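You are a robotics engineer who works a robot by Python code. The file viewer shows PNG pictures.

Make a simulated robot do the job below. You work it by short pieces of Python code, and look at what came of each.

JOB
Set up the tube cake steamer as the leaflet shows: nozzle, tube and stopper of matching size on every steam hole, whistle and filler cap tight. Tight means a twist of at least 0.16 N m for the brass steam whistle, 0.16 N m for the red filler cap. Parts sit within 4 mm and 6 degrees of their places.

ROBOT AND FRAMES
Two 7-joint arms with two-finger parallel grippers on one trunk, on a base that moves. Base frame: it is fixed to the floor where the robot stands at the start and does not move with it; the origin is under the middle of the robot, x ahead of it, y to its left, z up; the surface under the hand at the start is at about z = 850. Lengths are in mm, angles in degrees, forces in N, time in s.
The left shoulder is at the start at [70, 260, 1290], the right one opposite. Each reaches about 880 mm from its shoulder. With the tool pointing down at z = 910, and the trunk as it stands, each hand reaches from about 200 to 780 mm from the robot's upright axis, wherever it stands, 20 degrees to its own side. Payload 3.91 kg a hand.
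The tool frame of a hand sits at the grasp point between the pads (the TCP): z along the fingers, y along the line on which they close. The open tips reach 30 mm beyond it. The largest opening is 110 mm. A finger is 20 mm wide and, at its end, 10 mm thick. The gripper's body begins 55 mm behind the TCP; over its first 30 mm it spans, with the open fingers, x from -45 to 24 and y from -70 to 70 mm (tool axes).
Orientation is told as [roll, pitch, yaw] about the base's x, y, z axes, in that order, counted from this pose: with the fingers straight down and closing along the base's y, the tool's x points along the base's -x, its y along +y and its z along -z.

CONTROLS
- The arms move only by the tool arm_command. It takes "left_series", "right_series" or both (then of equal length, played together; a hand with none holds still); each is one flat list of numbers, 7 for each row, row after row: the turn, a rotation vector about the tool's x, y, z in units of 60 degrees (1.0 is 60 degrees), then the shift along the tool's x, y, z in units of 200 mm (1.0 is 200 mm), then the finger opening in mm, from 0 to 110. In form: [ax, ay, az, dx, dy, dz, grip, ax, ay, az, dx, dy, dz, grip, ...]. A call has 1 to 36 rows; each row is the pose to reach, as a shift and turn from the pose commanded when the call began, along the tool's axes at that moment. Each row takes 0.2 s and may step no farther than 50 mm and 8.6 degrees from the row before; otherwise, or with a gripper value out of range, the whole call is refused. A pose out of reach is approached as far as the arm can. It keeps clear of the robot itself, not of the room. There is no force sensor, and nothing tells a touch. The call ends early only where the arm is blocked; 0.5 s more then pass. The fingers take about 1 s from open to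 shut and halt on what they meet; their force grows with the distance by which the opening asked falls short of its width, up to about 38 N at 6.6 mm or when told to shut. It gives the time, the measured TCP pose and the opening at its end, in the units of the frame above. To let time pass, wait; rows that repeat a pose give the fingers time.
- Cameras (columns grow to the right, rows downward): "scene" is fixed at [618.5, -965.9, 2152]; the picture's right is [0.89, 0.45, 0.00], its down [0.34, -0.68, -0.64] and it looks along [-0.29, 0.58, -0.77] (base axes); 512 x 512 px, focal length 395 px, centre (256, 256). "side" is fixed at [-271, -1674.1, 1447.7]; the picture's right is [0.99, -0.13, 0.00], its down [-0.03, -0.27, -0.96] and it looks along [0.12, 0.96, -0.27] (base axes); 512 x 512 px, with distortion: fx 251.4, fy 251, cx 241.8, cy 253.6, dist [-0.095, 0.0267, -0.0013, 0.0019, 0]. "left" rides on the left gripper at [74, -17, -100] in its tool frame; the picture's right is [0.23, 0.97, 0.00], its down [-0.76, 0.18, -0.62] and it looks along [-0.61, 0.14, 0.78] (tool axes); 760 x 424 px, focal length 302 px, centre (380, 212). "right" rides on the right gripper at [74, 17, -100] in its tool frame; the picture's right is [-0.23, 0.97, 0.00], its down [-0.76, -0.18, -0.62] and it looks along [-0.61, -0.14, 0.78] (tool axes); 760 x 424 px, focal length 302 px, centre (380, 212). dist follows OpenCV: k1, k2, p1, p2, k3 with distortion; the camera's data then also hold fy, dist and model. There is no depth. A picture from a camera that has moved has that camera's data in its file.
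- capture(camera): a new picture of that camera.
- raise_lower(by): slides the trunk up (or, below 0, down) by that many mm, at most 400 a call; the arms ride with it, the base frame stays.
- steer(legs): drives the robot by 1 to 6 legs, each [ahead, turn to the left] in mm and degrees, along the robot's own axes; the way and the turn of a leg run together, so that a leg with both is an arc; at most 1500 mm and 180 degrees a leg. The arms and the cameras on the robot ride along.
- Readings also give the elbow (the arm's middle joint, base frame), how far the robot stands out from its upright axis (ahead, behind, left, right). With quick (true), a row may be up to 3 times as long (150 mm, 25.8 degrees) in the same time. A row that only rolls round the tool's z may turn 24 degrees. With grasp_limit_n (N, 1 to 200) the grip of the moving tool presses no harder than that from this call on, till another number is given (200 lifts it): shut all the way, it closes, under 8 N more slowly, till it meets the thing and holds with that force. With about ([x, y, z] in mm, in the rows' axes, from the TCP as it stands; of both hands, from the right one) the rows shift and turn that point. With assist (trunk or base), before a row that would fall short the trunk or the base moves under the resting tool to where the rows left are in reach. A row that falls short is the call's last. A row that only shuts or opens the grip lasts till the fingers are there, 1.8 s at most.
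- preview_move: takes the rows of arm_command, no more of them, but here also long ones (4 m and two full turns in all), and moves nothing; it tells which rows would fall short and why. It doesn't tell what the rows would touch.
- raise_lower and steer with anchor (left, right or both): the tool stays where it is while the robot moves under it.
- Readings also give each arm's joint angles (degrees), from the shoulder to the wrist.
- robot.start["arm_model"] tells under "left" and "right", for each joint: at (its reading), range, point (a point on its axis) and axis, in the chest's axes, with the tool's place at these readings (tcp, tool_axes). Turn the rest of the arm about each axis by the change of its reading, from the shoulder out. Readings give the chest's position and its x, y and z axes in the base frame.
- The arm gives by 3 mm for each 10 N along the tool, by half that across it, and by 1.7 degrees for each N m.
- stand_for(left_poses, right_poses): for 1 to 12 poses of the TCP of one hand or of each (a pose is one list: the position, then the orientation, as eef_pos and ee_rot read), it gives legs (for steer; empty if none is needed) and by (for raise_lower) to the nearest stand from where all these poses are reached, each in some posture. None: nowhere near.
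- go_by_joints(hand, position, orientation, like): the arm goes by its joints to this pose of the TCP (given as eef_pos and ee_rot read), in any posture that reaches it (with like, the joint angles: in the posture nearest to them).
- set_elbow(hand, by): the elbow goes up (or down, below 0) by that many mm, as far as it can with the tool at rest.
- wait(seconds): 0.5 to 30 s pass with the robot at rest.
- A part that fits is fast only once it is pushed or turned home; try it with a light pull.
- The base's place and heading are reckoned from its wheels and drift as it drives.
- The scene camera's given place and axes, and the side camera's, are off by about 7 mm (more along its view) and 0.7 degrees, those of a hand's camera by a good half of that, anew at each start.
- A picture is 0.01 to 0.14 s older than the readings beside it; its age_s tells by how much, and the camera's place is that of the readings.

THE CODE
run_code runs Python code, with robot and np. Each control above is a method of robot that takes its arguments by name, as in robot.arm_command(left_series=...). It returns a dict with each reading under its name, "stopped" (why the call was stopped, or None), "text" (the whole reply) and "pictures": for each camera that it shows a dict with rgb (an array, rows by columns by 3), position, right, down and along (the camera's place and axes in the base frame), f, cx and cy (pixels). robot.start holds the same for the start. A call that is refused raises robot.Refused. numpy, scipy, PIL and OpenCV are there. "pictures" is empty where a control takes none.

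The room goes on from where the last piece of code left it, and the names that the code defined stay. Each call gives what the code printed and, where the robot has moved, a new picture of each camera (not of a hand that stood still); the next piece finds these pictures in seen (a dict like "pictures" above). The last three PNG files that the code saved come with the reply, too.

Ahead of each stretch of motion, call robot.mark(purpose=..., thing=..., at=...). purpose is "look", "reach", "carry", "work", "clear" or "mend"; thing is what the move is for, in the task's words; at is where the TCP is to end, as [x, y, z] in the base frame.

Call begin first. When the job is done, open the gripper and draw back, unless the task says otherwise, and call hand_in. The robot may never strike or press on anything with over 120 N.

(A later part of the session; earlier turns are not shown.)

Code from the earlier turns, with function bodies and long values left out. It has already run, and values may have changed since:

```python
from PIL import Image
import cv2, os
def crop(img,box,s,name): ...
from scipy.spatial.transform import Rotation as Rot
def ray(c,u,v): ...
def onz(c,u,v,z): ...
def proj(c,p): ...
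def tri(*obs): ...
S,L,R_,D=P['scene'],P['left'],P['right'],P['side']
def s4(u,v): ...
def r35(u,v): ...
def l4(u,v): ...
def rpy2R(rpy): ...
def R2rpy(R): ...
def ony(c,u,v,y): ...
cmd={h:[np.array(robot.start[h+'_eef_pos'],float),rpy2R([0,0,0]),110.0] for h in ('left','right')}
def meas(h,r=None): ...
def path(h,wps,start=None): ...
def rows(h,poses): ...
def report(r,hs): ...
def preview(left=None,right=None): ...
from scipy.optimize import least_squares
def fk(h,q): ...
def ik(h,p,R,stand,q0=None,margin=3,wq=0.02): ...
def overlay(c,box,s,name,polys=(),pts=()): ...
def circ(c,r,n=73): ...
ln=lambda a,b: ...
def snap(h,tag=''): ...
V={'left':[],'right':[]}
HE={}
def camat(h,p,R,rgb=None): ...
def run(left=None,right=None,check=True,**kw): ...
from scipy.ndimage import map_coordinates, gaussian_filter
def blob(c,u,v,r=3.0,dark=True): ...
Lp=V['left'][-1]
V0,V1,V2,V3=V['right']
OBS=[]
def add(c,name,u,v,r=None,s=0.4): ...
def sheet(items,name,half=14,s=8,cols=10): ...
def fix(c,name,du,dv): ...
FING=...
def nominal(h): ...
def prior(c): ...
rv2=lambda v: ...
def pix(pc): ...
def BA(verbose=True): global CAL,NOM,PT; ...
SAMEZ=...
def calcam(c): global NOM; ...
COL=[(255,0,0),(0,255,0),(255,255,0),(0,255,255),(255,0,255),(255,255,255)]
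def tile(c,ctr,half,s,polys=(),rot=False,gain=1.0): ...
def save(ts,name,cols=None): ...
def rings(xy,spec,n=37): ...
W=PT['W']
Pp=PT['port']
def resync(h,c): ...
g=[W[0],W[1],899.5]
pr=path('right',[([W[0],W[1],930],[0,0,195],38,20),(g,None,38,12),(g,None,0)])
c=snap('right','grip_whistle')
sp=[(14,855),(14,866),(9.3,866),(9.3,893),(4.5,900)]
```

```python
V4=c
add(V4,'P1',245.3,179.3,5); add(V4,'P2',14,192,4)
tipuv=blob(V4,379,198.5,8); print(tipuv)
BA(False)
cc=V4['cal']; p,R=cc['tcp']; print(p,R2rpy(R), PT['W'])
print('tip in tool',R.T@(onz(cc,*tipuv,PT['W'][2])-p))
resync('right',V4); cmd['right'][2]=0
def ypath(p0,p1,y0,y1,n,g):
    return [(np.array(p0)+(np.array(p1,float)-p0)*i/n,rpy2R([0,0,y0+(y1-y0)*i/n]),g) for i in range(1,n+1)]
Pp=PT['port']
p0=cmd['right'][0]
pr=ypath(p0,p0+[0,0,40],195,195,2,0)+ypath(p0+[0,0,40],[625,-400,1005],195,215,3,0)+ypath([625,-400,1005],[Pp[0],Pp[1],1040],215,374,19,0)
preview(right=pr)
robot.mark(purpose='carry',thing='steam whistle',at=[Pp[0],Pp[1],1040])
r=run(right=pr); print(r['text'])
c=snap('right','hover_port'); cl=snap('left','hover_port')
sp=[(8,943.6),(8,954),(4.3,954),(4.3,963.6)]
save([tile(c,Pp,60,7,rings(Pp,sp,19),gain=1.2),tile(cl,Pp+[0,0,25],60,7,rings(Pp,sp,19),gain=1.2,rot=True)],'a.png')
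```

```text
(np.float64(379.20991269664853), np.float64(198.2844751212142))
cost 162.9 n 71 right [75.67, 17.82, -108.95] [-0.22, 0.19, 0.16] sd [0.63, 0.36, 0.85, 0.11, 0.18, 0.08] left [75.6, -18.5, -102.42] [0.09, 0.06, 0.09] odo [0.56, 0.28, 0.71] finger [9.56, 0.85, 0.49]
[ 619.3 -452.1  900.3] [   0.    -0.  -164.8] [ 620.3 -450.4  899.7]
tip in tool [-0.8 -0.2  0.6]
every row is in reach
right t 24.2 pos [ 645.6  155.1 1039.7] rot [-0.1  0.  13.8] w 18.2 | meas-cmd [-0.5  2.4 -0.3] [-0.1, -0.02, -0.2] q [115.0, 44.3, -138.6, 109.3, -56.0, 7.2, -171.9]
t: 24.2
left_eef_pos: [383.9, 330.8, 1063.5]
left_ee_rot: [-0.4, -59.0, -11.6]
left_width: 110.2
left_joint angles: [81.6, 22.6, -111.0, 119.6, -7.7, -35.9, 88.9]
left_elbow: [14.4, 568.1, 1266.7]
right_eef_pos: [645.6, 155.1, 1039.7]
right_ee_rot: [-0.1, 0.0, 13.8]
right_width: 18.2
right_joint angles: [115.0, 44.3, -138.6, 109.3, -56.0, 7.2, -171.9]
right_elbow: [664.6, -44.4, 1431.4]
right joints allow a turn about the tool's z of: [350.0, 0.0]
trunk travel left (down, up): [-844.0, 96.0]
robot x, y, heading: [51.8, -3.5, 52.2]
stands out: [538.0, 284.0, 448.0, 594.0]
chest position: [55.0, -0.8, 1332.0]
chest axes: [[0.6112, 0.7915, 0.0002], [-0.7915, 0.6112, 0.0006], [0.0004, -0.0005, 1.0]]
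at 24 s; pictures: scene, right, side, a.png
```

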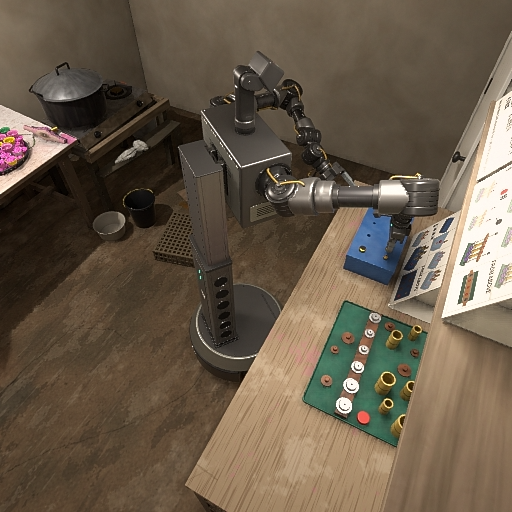

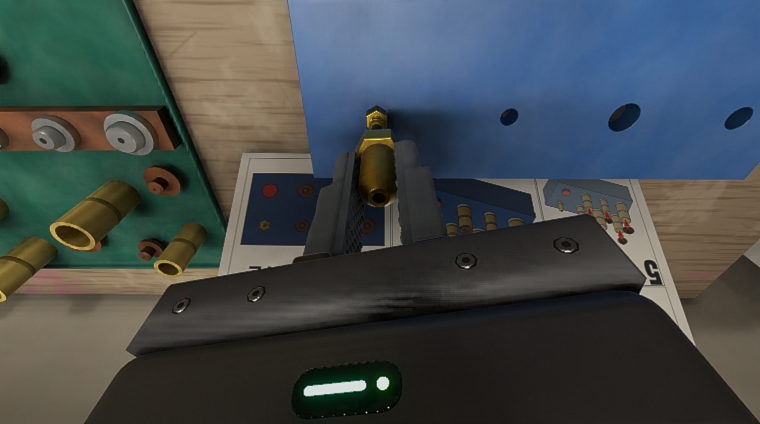

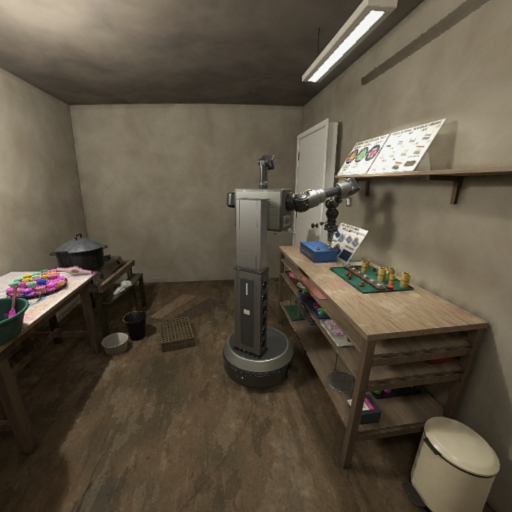

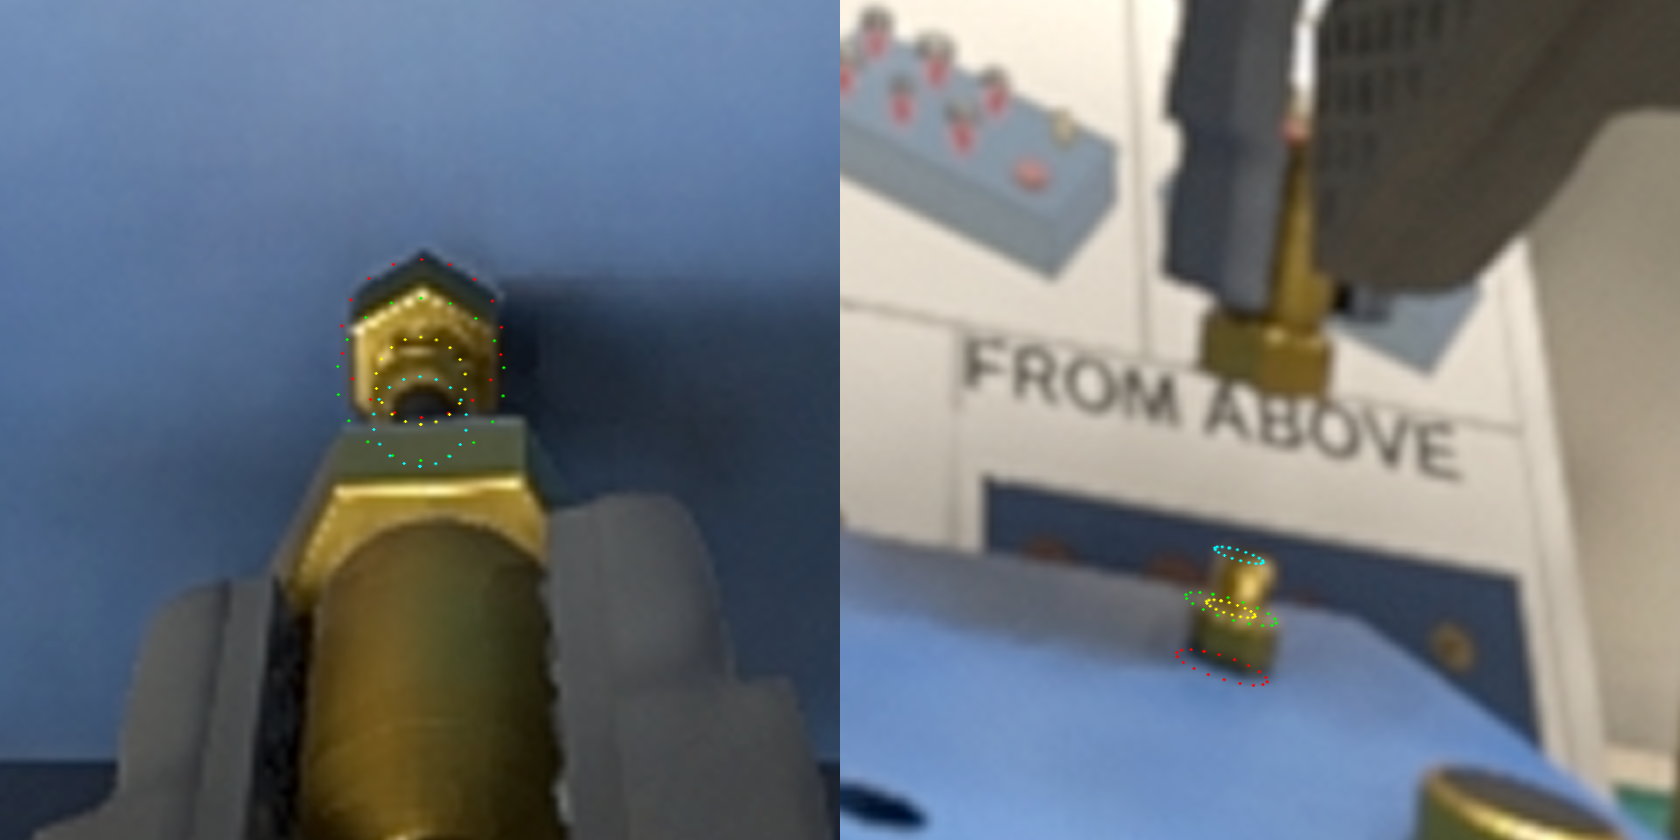

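```python
V5=c; L5=cl
def edgefit(c,ctr,r,srch=3.0,chan=None,sign=0,arc=None,fixr=False,n=72,minq=0.25,it=2):
    """fit a horizontal circle (at height ctr[2]) to the picture's edges. sign>0: brighter outside"""
    cc=calcam(c) if 'hand' in c else c
    g=cc['rgb'].astype(float); ctr=np.array(ctr,float)
    for k in range(it):
        a=np.linspace(0,2*np.pi,n,endpoint=False)
        if arc is not None: a=np.radians(np.linspace(arc[0],arc[1],n))
        e=np.c_[np.cos(a),np.sin(a),0*a]; uv=proj(cc,ctr+r*e)
        t=proj(cc,ctr+r*np.c_[np.cos(a+.01),np.sin(a+.01),0*a])-uv; nr=np.c_[t[:,1],-t[:,0]]; nr/=np.linalg.norm(nr,axis=1)[:,None]
        nr*=np.sign((nr*(uv-proj(cc,ctr))).sum(1))[:,None]
        s=np.arange(-srch,srch+.01,.125); Q=uv[:,None]+s[None,:,None]*nr[:,None]
        I=np.stack([map_coordinates(g[...,j],[Q[...,1]-.5,Q[...,0]-.5],order=1,mode='nearest') for j in range(3)],-1)
        G=gaussian_filter(I,(0,5,0),order=(0,1,0),mode='nearest')
        if chan is not None: G=G@np.array(chan,float); G=G*sign if sign else np.abs(G)
        else: G=np.linalg.norm(G,axis=2) if not sign else G.mean(2)*sign
        j=G.argmax(1); q=G.max(1); ok=(j>1)&(j<len(s)-2)&(q>minq*np.percentile(q,75))&(uv[:,0]>3)&(uv[:,0]<757)&(uv[:,1]>3)&(uv[:,1]<421)
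        E=Q[np.arange(len(a)),j][ok]; X=np.array([onz(cc,u,v,ctr[2]) for u,v in E])[:,:2]
        sc=np.abs(((proj(cc,ctr+(r+1)*e)-uv)*nr).sum(1))[ok]
        f=lambda x:(np.linalg.norm(X-x[:2],axis=1)-(r if fixr else x[2]))*sc
        so=least_squares(f,[ctr[0],ctr[1],r],loss='cauchy',f_scale=.3)
        ctr[:2]=so.x[:2]; r=r if fixr else so.x[2]; srch=max(1.6,srch*.6)
    return ctr,r,float(np.median(np.abs(so.fun))),float(np.mean(np.abs(so.fun)<.6)*ok.mean())
def setobs(c,name,u,v,s):
    OBS[:]=[o for o in OBS if not(o[0] is c and o[1]==name)]; OBS.append((c,name,u,v,s))
HR={'S':5.,'M':6.5,'L':8.}
def holes(c,names,s=.3,srch=4):
    for n in names:
        ct,r,e,fr=edgefit(c,PT[n],HR[n[1]],srch,chan=[0,.3,1],sign=1,it=3)
        print(c.get('tag'),n,ct-PT[n],round(r,2),round(e,2),round(fr,2))
        if fr>.6: setobs(c,n,*proj(calcam(c),ct),s)
def dots(c,names,s=.35):
    out=[]
    for n in names:
        cc=calcam(c); uv=proj(cc,PT[n]); d=np.linalg.norm(PT[n]-cc['position'])
        u,v=blob(c,*uv,max(3,(3.2 if n[0]=='N' else 2.3)*302/d)); setobs(c,n,u,v,s); out.append((c,n,u,v))
    return out
OBS[:]=[o for o in OBS if not(o[0] is V4 and o[1]=='P2')]; BA(False)
holes(V5,['FS','FL','FM']); holes(V0,['FS','NS','NL']); holes(L,['NL','NS','NM','FL','FS','FM'],.4); holes(Lp,['NL','NS','NM','FL','FS','FM'],.5,2)
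o=dots(V4,['P2'])+dots(V5,['N5','N6','P4'])
sheet(o,'a.png',cols=4,s=12)
BA()
```

```text
cost 33.7 n 69 right [76.18, 17.69, -109.13] [-0.28, 0.07, 0.15] sd [0.6, 0.38, 0.85, 0.11, 0.17, 0.09] left [75.19, -18.4, -103.09] [0.07, 0.04, 0.14] odo [-0.14, -0.13, 0.73] finger [9.59, 0.96, 0.49]
hover_port FS [-0.6  0.2  0. ] 6.05 0.09 1.0
hover_port FL [-0.4  0.8  0. ] 9.98 0.09 1.0
hover_port FM [-0.3  1.2  0. ] 8.0 0.1 1.0
steamer0 FS [ 0.  -0.1  0. ] 6.0 0.04 1.0
steamer0 NS [ 0.1 -0.   0. ] 5.91 0.09 1.0
steamer0 NL [0.3 0.1 0. ] 9.81 0.08 1.0
None NL [0.3 0.2 0. ] 9.63 0.1 1.0
None NS [0.1 0.  0. ] 5.78 0.09 1.0
None NM [-0.   0.1  0. ] 7.86 0.05 1.0
None FL [0.3 0.2 0. ] 9.6 0.08 1.0
None FS [ 0.1 -0.   0. ] 5.56 0.04 1.0
None FM [0.2 0.  0. ] 7.54 0.09 1.0
post0 NL [0.3 0.5 0. ] 9.26 0.12 0.97
post0 NS [0.6 0.2 0. ] 5.17 0.1 1.0
post0 NM [ 0.9 -0.1  0. ] 7.16 0.13 1.0
post0 FL [0.6 0.4 0. ] 8.86 0.19 1.0
post0 FS [ 1.  -0.3  0. ] 5.99 0.1 1.0
post0 FM [-0.2  0.   0. ] 7.1 0.13 1.0
cost 38.2 n 83 right [76.15, 17.79, -109.07] [-0.25, 0.06, 0.16] sd [0.55, 0.3, 0.8, 0.09, 0.14, 0.07] left [74.95, -19.11, -102.84] [-0.02, 0.03, 0.14] odo [-0.5, 0.02, 0.75] finger [9.59, 0.93, 0.43]
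right None [-0.06, 0.04, -0.29, -0.02, 0.01, 0.01]
right tray1 [-0.94, 0.14, -0.12, 0.01, 0.06, -0.01]
right tray1 [-0.37, -0.23, 0.36, -0.01, 0.02, -0.03]
right pre_whistle [0.35, -0.18, -0.07, -0.01, -0.01, -0.02]
right steamer0 [-0.06, 0.02, 0.07, 0.0, 0.01, 0.01]
left None [0.05, -0.04, 0.19, 0.01, -0.01, 0.01]
left post0 [-0.02, -0.03, -0.13, 0.02, 0.01, -0.01]
right grip_whistle [0.37, 0.31, -0.07, 0.0, -0.0, -0.01]
right hover_port [0.54, -0.02, 0.07, -0.05, -0.03, 0.02]
N2 [ 694.2 -370.1  890.2] sd [0.5 0.4 1. ]
N3 [ 693.3 -298.   890.2] sd [0.5 0.5 1. ]
N5 [ 691.6 -154.   890.2] sd [0.5 0.6 1. ]
N6 [690.8 -82.1 890.2] sd [0.5 0.6 1. ]
P1 [ 615.9 -385.6  881.2] sd [0.5 0.4 1. ]
P2 [ 601.6 -266.1  881.2] sd [0.5 0.5 1. ]
P3 [ 628.  -200.6  881.2] sd [0.5 0.6 1. ]
P4 [751.6 -84.5 881.2] sd [0.5 0.6 1. ]
W [ 619.9 -450.3  899.7] sd [0.7 0.5 1.3]
port [645.8 153.  963.9] sd [0.5 0.6 1.4]
cFR [695.5 103.7 944.1] sd [0.8 0.8 1.1]
cNL [501.4 446.5 944.1] sd [0.9 1.3 1.1]
cFL [694.8 446.4 944.1] sd [1.2 1.6 1.1]
FS [645.4 244.8 944.1] sd [0.6 0.6 1.1]
FL [645.2 324.8 944.1] sd [0.6 0.9 1.1]
FM [645.  404.9 944.1] sd [0.7 1.2 1.1]
NS [551.4 324.6 944.1] sd [0.6 0.9 1.1]
NL [551.1 404.5 944.1] sd [0.7 1.1 1.1]
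NM [551.5 244.7 944.1] sd [0.6 0.8 1.1]
large [('tray1', 'cFR', [0.27, 0.88]), ('post0', 'cNL', [0.34, 0.89]), ('post0', 'cFL', [-0.93, -0.55]), ('post0', 'port', [0.24, 0.94])]
fing [0.17, -0.13, 0.0, -0.27, 0.13, -0.17, 0.11, -0.14, -0.19, 0.07, -0.01, 0.55, -0.51, 0.35]
at 24 s; pictures: a.png
```

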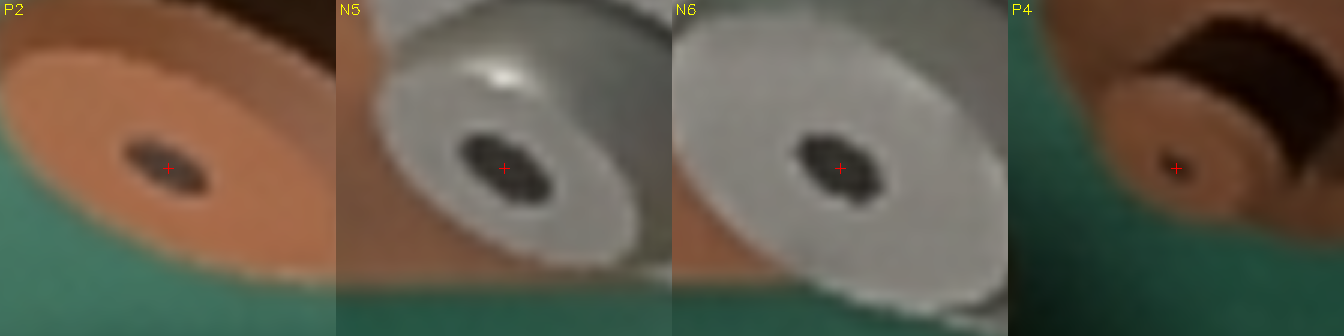

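```python
HR={'S':6.,'M':8.,'L':10.}
def inhand(c,uv,zt):
    """point seen at uv, at tool depth zt -> tool coordinates"""
    t,Q=CAL['right']; d=Q@np.array([(uv[0]-380)/301.6,(uv[1]-212)/301.6,1]); return t+d*(zt-t[2])/d[2]
p,R=V4['cal']['tcp']; zt=p[2]-PT['W'][2]; print('grip',p,zt, 'whistle stood at',R.T@(PT['W']-p))
t4=blob(V4,379,198.5,8); t5=blob(V5,379,198.5,8); print(t4,t5,inhand(V4,t4,zt),inhand(V5,t5,zt))
p,R=V5['cal']['tcp']; tip=p+R@inhand(V5,t5,zt); print('tcp',p,R2rpy(R),'tip',tip,'port',PT['port'])
def hexa(c,r,a0):
    a=np.radians(a0+60*np.arange(7)); v=np.array(c)+r*np.c_[np.cos(a),np.sin(a),0*a]
    return np.vstack([np.linspace(v[i],v[i+1],6) for i in range(6)])
Pp=PT['port']
pol=[hexa([tip[0],tip[1],tip[2]-45],13.5,30+3),hexa([tip[0],tip[1],tip[2]-35],13.5,33),circ([tip[0],tip[1],tip[2]-35],9),circ(tip,4.5),hexa([Pp[0],Pp[1],954],8,0),circ(Pp,2.7)]
save([tile(V5,tip-[0,0,40],60,8,pol,gain=1.3),tile(L5,tip-[0,0,60],40,12,pol,gain=1.3,rot=True)],'a.png')
```

```text
grip [ 619.9 -452.2  900.2] 0.5337830111619724 whistle stood at [ 0.5 -1.8  0.5]
(np.float64(379.20991269664853), np.float64(198.2844751212142)) (np.float64(379.07176278689354), np.float64(198.16382056876748)) [-0.8 -0.2  0.5] [-0.7 -0.3  0.5]
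tcp [ 646.   154.8 1039.5] [-0.2 -0.  13.8] tip [ 646.7  154.6 1039. ] port [645.8 153.  963.9]
at 24 s; pictures: a.png
```

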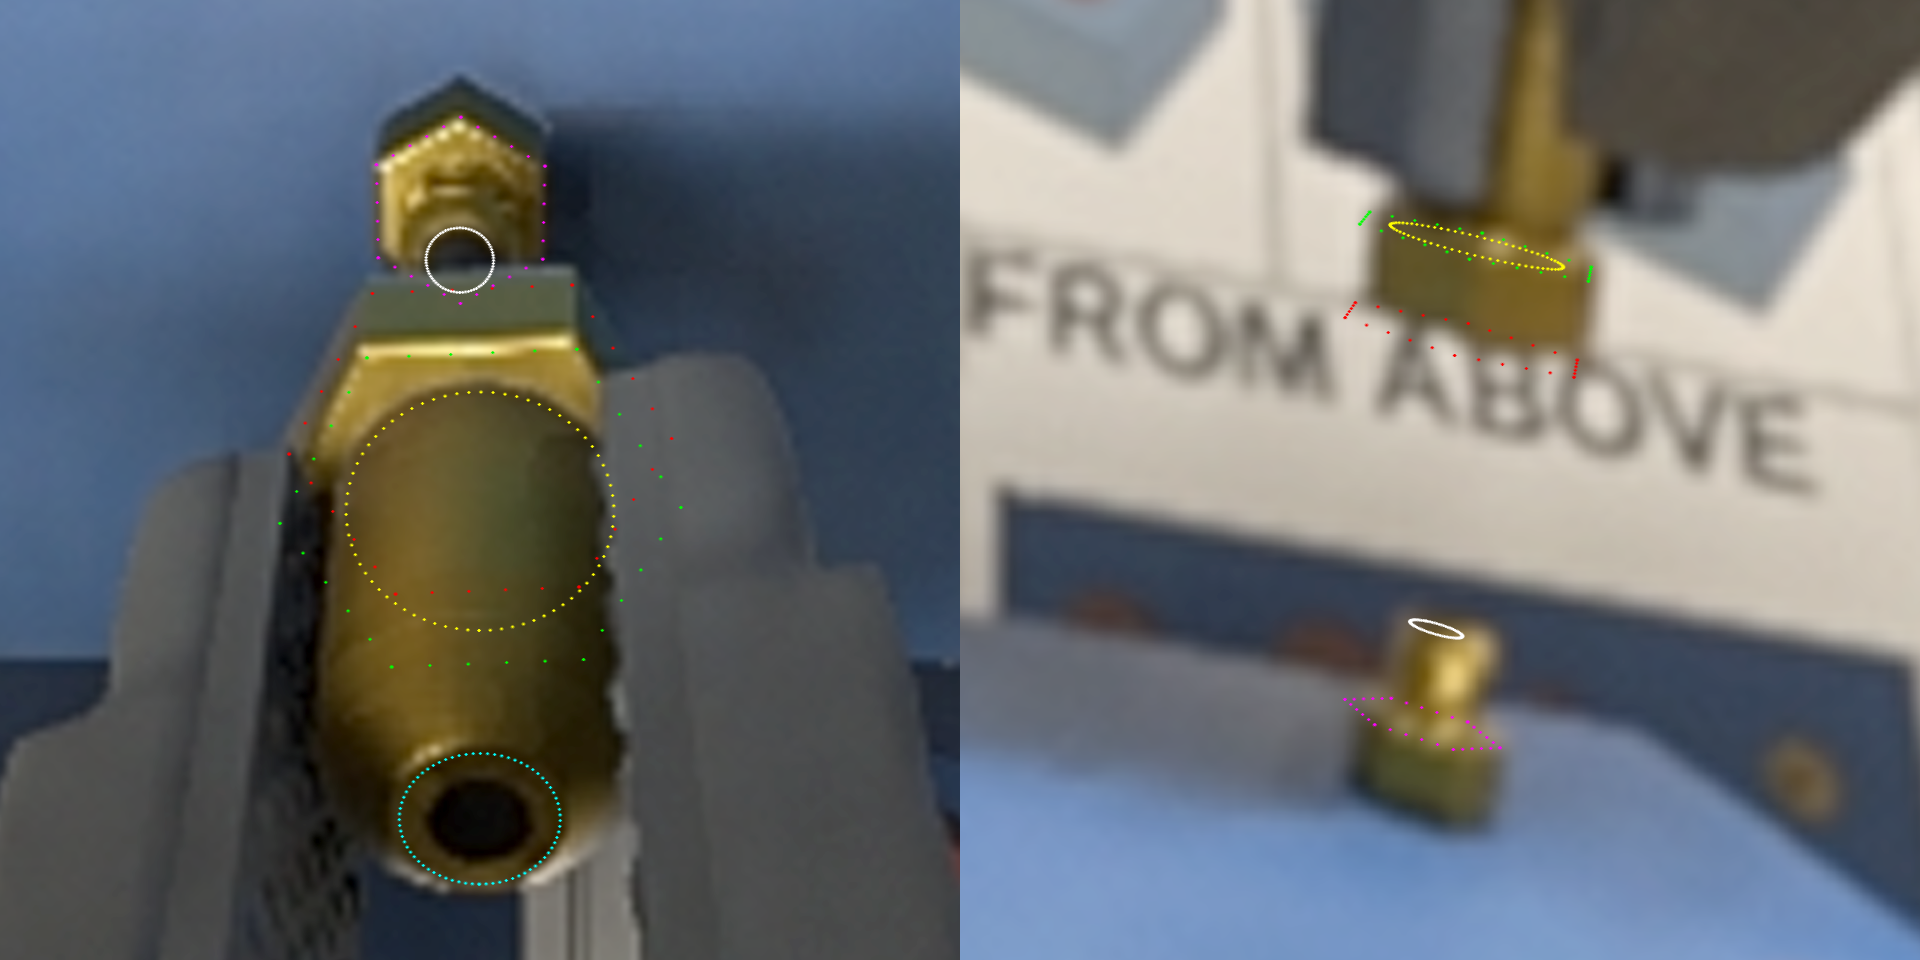

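```python
def mkcal(c,p,R):
    t,Q=CAL[c['hand']]; m=R@Q
    return dict(position=p+R@t,right=m[:,0],down=m[:,1],along=m[:,2],f=301.6,cx=380.,cy=212.,rgb=c['rgb'],tcp=(p,R))
def posefit(c,obs,sp=.7,sr=.09):
    p0,Rp=prior(c)
    def f(x):
        cc=mkcal(c,p0+x[:3],rv2(x[3:])@Rp)
        return np.r_[np.concatenate([(proj(cc,X)-uv)/s for X,uv,s in obs]) if obs else [],x[:3]/sp,x[3:]/sr]
    s=least_squares(f,np.zeros(6),loss='soft_l1',f_scale=2)
    c['cal']=mkcal(c,p0+s.x[:3],rv2(s.x[3:])@Rp)
    return np.abs(s.fun[:-6]).max() if obs else 0
def visible(c,X,m=8):
    cc=calcam(c); 
    if (X-cc['position'])@cc['along']<20: return False
    u,v=proj(cc,X); return m<u<760-m and m<v<(285-(u-170)*.168 if c['hand']=='right' else 230+(u-150)*.14)-m
def locate(c,hs=(),ds=(),keep=False,sr=.09,quiet=False):
    c.pop('cal',None); used=[]
    for it in range(2):
        obs=[];used=[]
        for n in hs:
            if not visible(c,PT[n],12): continue
            try: ct,r,e,fr=edgefit(c,PT[n],HR[n[1]],4 if it==0 else 2.5,chan=[0,.3,1],sign=1,it=3)
            except Exception: continue
            if fr>.75 and abs(r-HR[n[1]])<(.5 if c['hand']=='right' else 1.5): obs.append((PT[n],proj(calcam(c),ct),.3)); used.append(n)
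        for n in ds:
            if not visible(c,PT[n]): continue
            cc=calcam(c); uv=proj(cc,PT[n]); d=np.linalg.norm(PT[n]-cc['position'])
            w=np.array(blob(c,*uv,max(3,(3.2 if n[0]=='N' else 2.3)*302/d)))
            if np.linalg.norm(w-uv)<(5 if it==0 else 1.5): obs.append((PT[n],w,.4)); used.append(n)
        e=posefit(c,obs,sr=sr)
    if keep:
        for n,(X,uv,s) in zip(used,obs): setobs(c,n,*uv,s)
    p,R=c['cal']['tcp']
    if not quiet: print('located',c['tag'],used,'err',round(e,1),'tcp',np.round(p,2).tolist(),np.round(R2rpy(R),2).tolist(),'| -cmd',np.round(p-c['cmd'][0],2).tolist(),np.round(np.degrees(Rot.from_matrix(R@c['cmd'][1].T).as_rotvec()),2).tolist())
    return p,R
HOLES=['NL','NS','NM','FL','FS','FM']
resync('right',V5)
off=np.array([-0.5,-0.3,0]); Rz=rpy2R([0,0,13.8]); tgt=Pp-Rz@off
pr=path('right',[([tgt[0],tgt[1],1018],Rz,0,11),([tgt[0],tgt[1],1005],Rz,0,4.5)])
robot.mark(purpose='carry',thing='steam whistle',at=[tgt[0],tgt[1],1005])
r=run(right=pr)
c=snap('right','on_port'); cl=snap('left','on_port')
locate(c,HOLES,['N6','N5']); locate(cl,HOLES); print(blob(c,379,198.5,8))
sp=[(8,943.6),(8,954),(4.3,963.6)]
save([tile(c,Pp,60,7,gain=1.2),tile(cl,Pp+[0,0,10],30,14,rings(Pp,sp,19),gain=1.2,rot=True)],'a.png')
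```

```text
right t 25.7 pos [ 646.2  153.5 1003.2] rot [ 0.1  0.3 13.6] w 18.3 | meas-cmd [ 1.   0.3 -1.8] [0.03, 0.32, -0.2] q [111.4, 43.2, -141.6, 107.7, -50.7, 4.6, -172.5]
located on_port ['FL', 'FS', 'N6'] err 0.6 tcp [646.18, 153.03, 1003.94] [0.03, 0.17, 13.75] | -cmd [0.98, -0.15, -1.06] [-0.01, 0.17, -0.05]
located on_port ['NL', 'NS', 'NM', 'FL', 'FS', 'FM'] err 0.5 tcp [383.96, 332.32, 1062.42] [-0.39, -58.95, -11.54] | -cmd [-1.04, 2.32, -2.58] [-0.18, 0.09, 0.13]
(np.float64(379.0171839910904), np.float64(197.88755733260186))
at 26 s; pictures: scene, right, side, a.png
```

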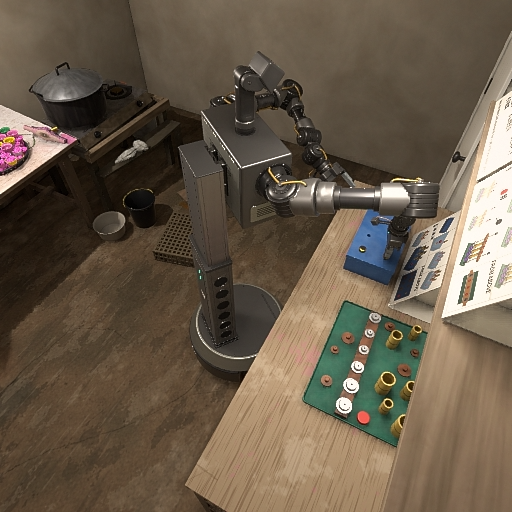

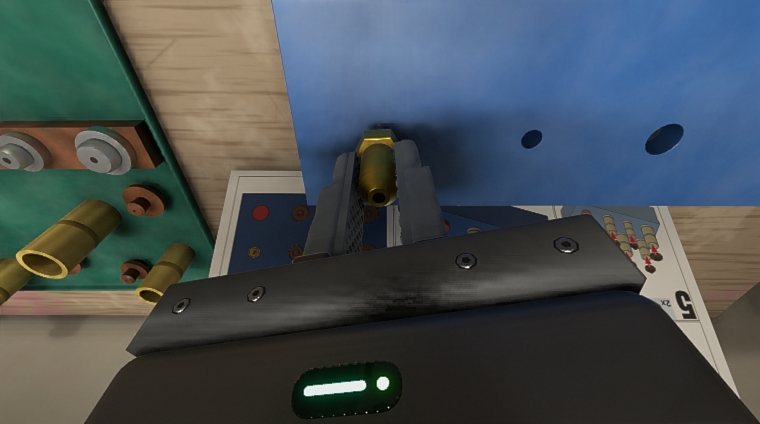

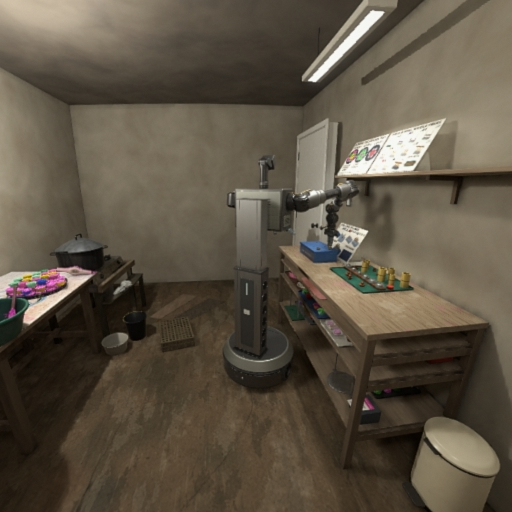

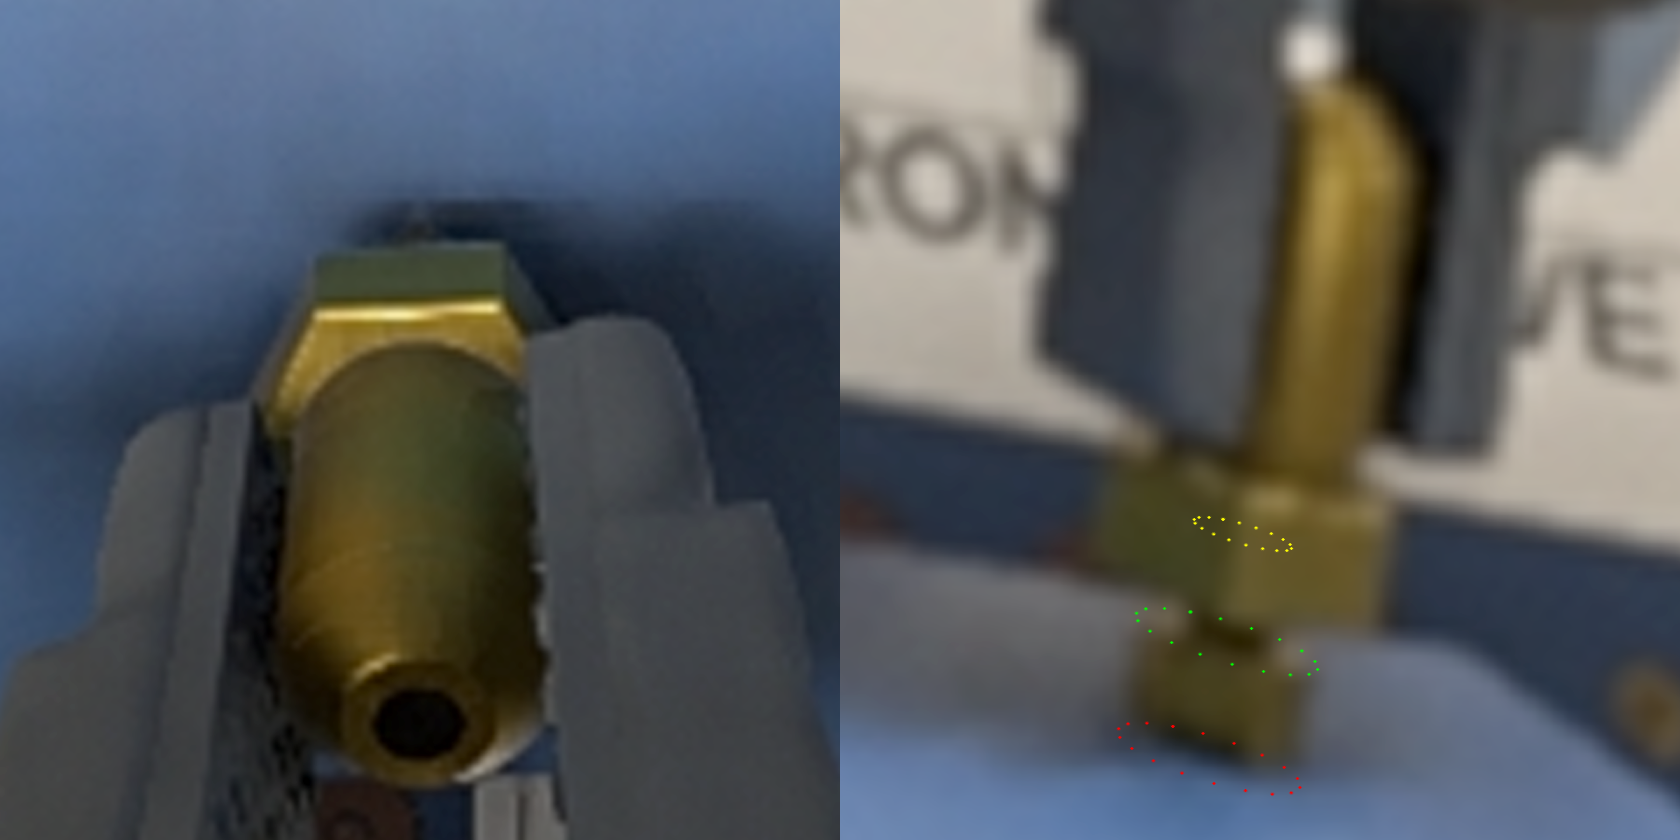

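```python
def screw(deg,dz,step=20,off=(0,0,0),g=None,pre=None):
    """turn clockwise (seen from above) by deg about a vertical axis through the tool point off, sinking by dz"""
    p,R,g0=(pre[-1] if pre else cmd['right']); g=g0 if g is None else g
    ax=p+R@np.array(off,float); n=int(np.ceil(abs(deg)/step-1e-6)); out=list(pre or [])
    for i in range(1,n+1):
        Ri=R@Rot.from_euler('z',deg*i/n,degrees=True).as_matrix()
        out.append((ax-Ri@np.array(off,float)-[0,0,dz*i/n],Ri,g))
    return out
p=cmd['right'][0]
pre=path('right',[(p-[0,0,3.5],None,0,2)])
pr=screw(120,0.6,15,(0,0,0),pre=pre)
robot.mark(purpose='work',thing='steam whistle',at=pr[-1][0].tolist())
try: r=run(right=pr)
except robot.Refused as e: print('refused',e)
c=snap('right','screw1'); cl=snap('left','screw1')
locate(c,HOLES,['N6','N5'],sr=.3); locate(cl,HOLES); print(blob(c,379,198.5,8))
save([tile(c,(379,170),60,7,gain=1.2),tile(cl,Pp+[0,0,10],30,14,rings(Pp,sp,19),gain=1.2,rot=True)],'a.png')
```

```text
right t 28.2 pos [ 645.9  153.2 1002.7] rot [   0.     0.1 -106.1] w 18.2 | meas-cmd [0.7 0.  1.8] [0.1, -0.03, 0.1] q [99.1, 50.2, -117.8, 106.2, -68.4, -0.1, -56.9]
located screw1 ['NM'] err 0.1 tcp [645.59, 152.73, 1003.45] [-0.12, 0.13, -106.19] | -cmd [0.39, -0.45, 2.55] [0.16, 0.08, 0.01]
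located screw1 ['NL', 'NS', 'NM', 'FL', 'FS', 'FM'] err 0.6 tcp [383.62, 331.94, 1063.58] [-0.29, -58.94, -11.66] | -cmd [-1.38, 1.94, -1.42] [-0.13, 0.09, 0.09]
(np.float64(378.84961715598905), np.float64(197.58077646149684))
at 28 s; pictures: scene, right, side, a.png
```

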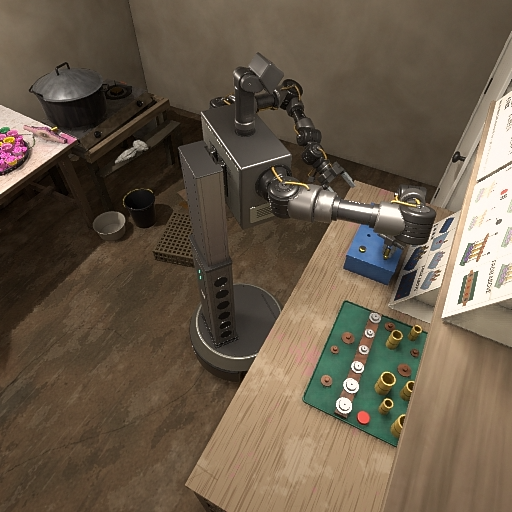

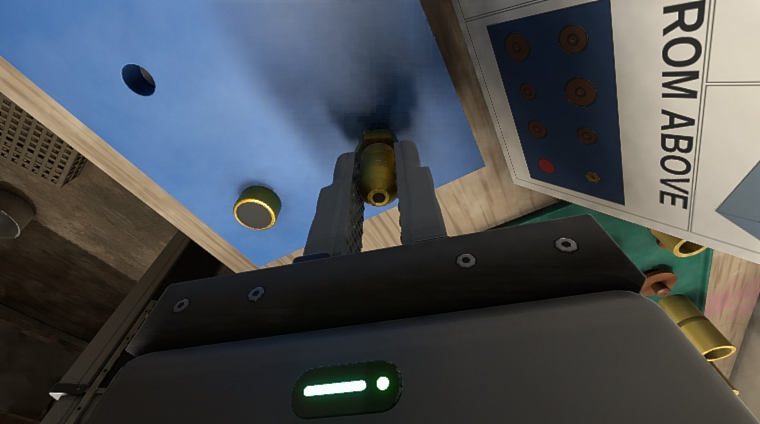

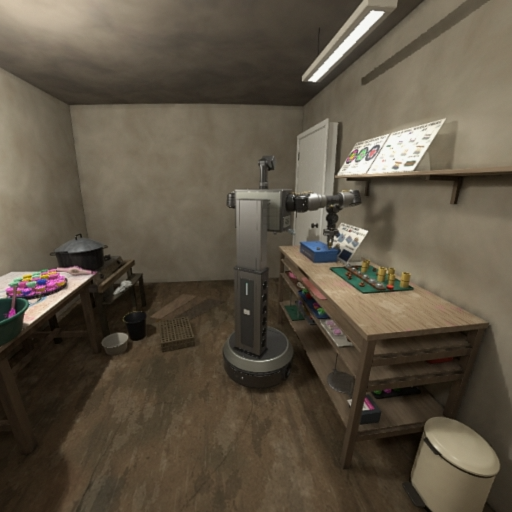

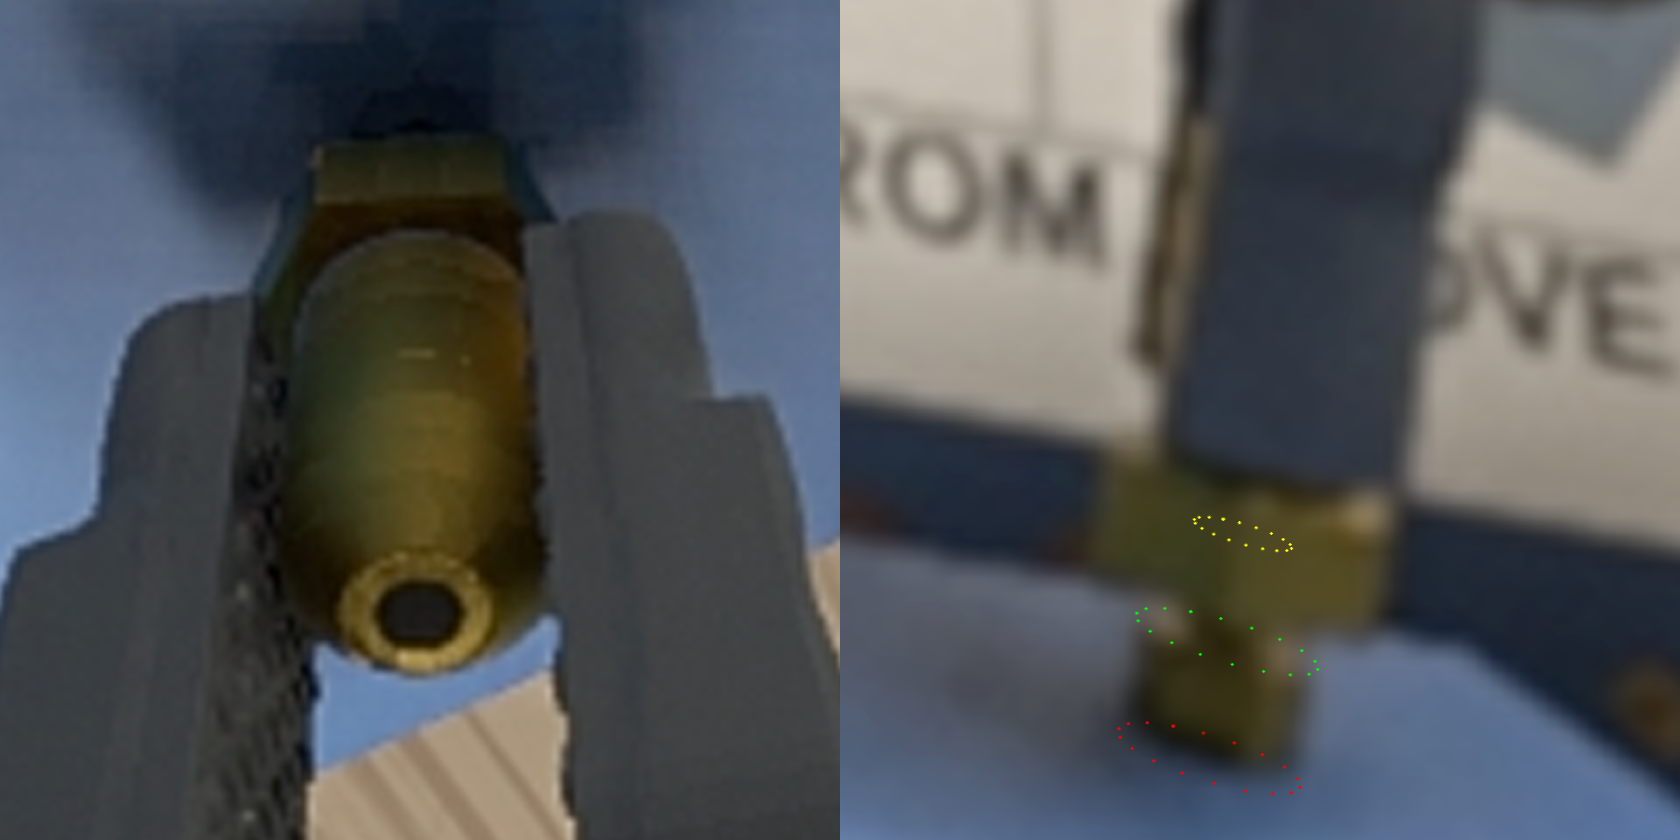

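```python
Vs1=c
pr=screw(135,0.3,17)
r=run(right=pr)
c=snap('right','screw2'); cl=snap('left','screw2')
locate(c,HOLES,sr=.3); locate(cl,HOLES); print(blob(c,379,198.5,8))
save([tile(c,(379,170),60,7,gain=1.2),tile(cl,Pp+[0,0,10],30,14,rings(Pp,sp,19),gain=1.2,rot=True)],'a.png')
```

```text
right t 30.3 pos [ 645.2  153.1 1002.7] rot [ -0.2   0.1 118.8] w 18.2 | meas-cmd [-0.  -0.1  2.1] [0.01, -0.22, 0.0] q [94.6, 51.2, -110.7, 105.6, -72.8, -1.8, 77.1]
located screw2 [] err 0 tcp [645.99, 153.29, 1002.56] [-0.17, 0.06, 118.8] | -cmd [0.79, 0.11, 1.96] [0.02, -0.18, -0.0]
located screw2 ['NL', 'NS', 'NM', 'FL', 'FS', 'FM'] err 0.6 tcp [383.41, 332.2, 1062.84] [-0.35, -58.97, -11.58] | -cmd [-1.59, 2.2, -2.16] [-0.17, 0.07, 0.12]
(np.float64(379.2912273747147), np.float64(198.16596557556952))
at 30 s; pictures: scene, right, side, a.png
```

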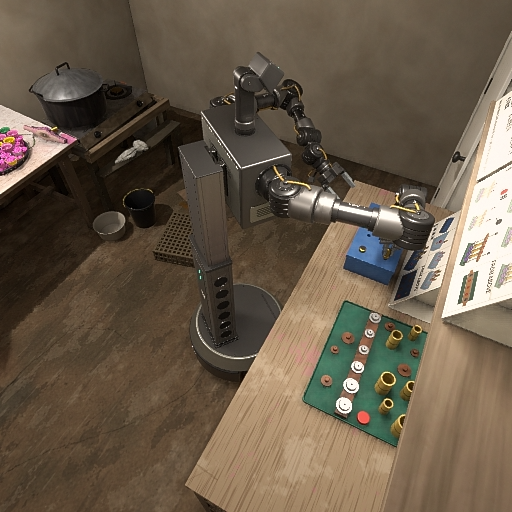

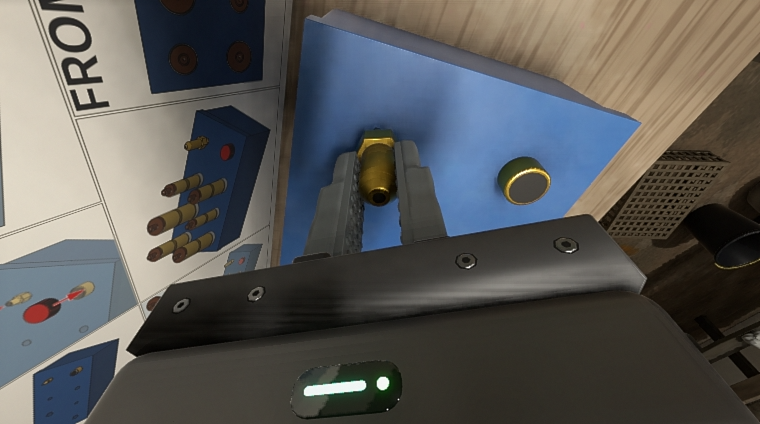

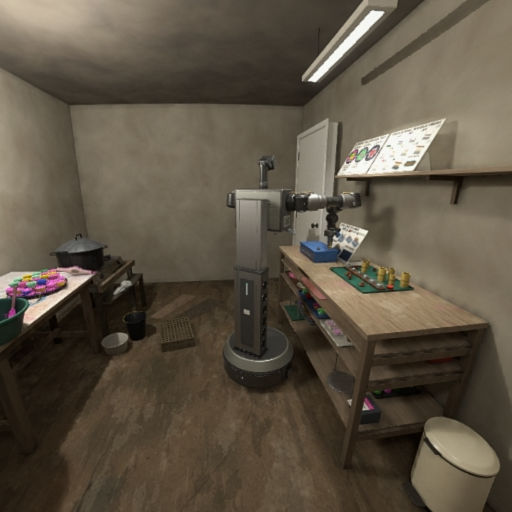

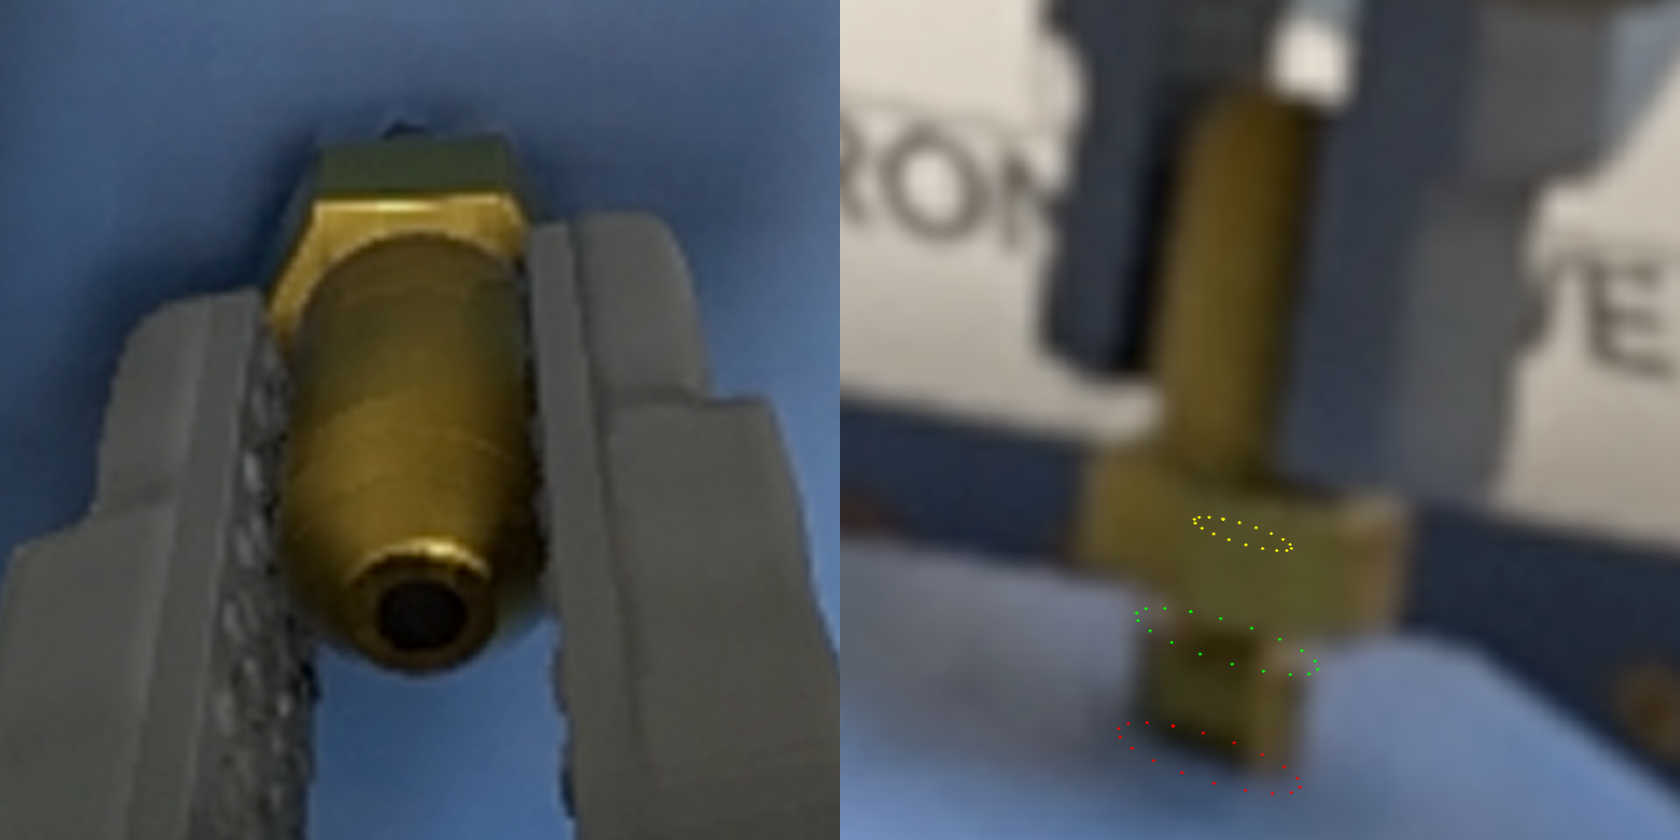

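```python
Vs2=c
pr=screw(88,0.3,15)
r=run(right=pr)
c=snap('right','screw3'); cl=snap('left','screw3')
locate(c,HOLES,['N6'],sr=.3); locate(cl,HOLES); print(blob(c,379,198.5,8))
save([tile(c,(379,170),60,7,gain=1.2),tile(cl,Pp+[0,0,10],30,14,rings(Pp,sp,19),gain=1.2,rot=True)],'a.png')
```

```text
right t 31.8 pos [ 645.6  153.  1002.4] rot [ 0.   0.2 31. ] w 18.2 | meas-cmd [ 0.4 -0.2  2.1] [-0.1, 0.17, 0.2] q [94.8, 51.6, -108.9, 105.8, -74.6, -1.1, 164.8]
located screw3 ['FS', 'N6'] err 0.1 tcp [646.0, 152.98, 1002.82] [-0.01, 0.19, 30.95] | -cmd [0.8, -0.2, 2.52] [-0.1, 0.16, 0.15]
located screw3 ['NL', 'NS', 'NM', 'FL', 'FS', 'FM'] err 0.8 tcp [383.11, 332.15, 1063.28] [-0.33, -58.99, -11.65] | -cmd [-1.89, 2.15, -1.72] [-0.16, 0.05, 0.07]
(np.float64(379.1492657704331), np.float64(198.3618446029827))
at 32 s; pictures: scene, right, side, a.png
```

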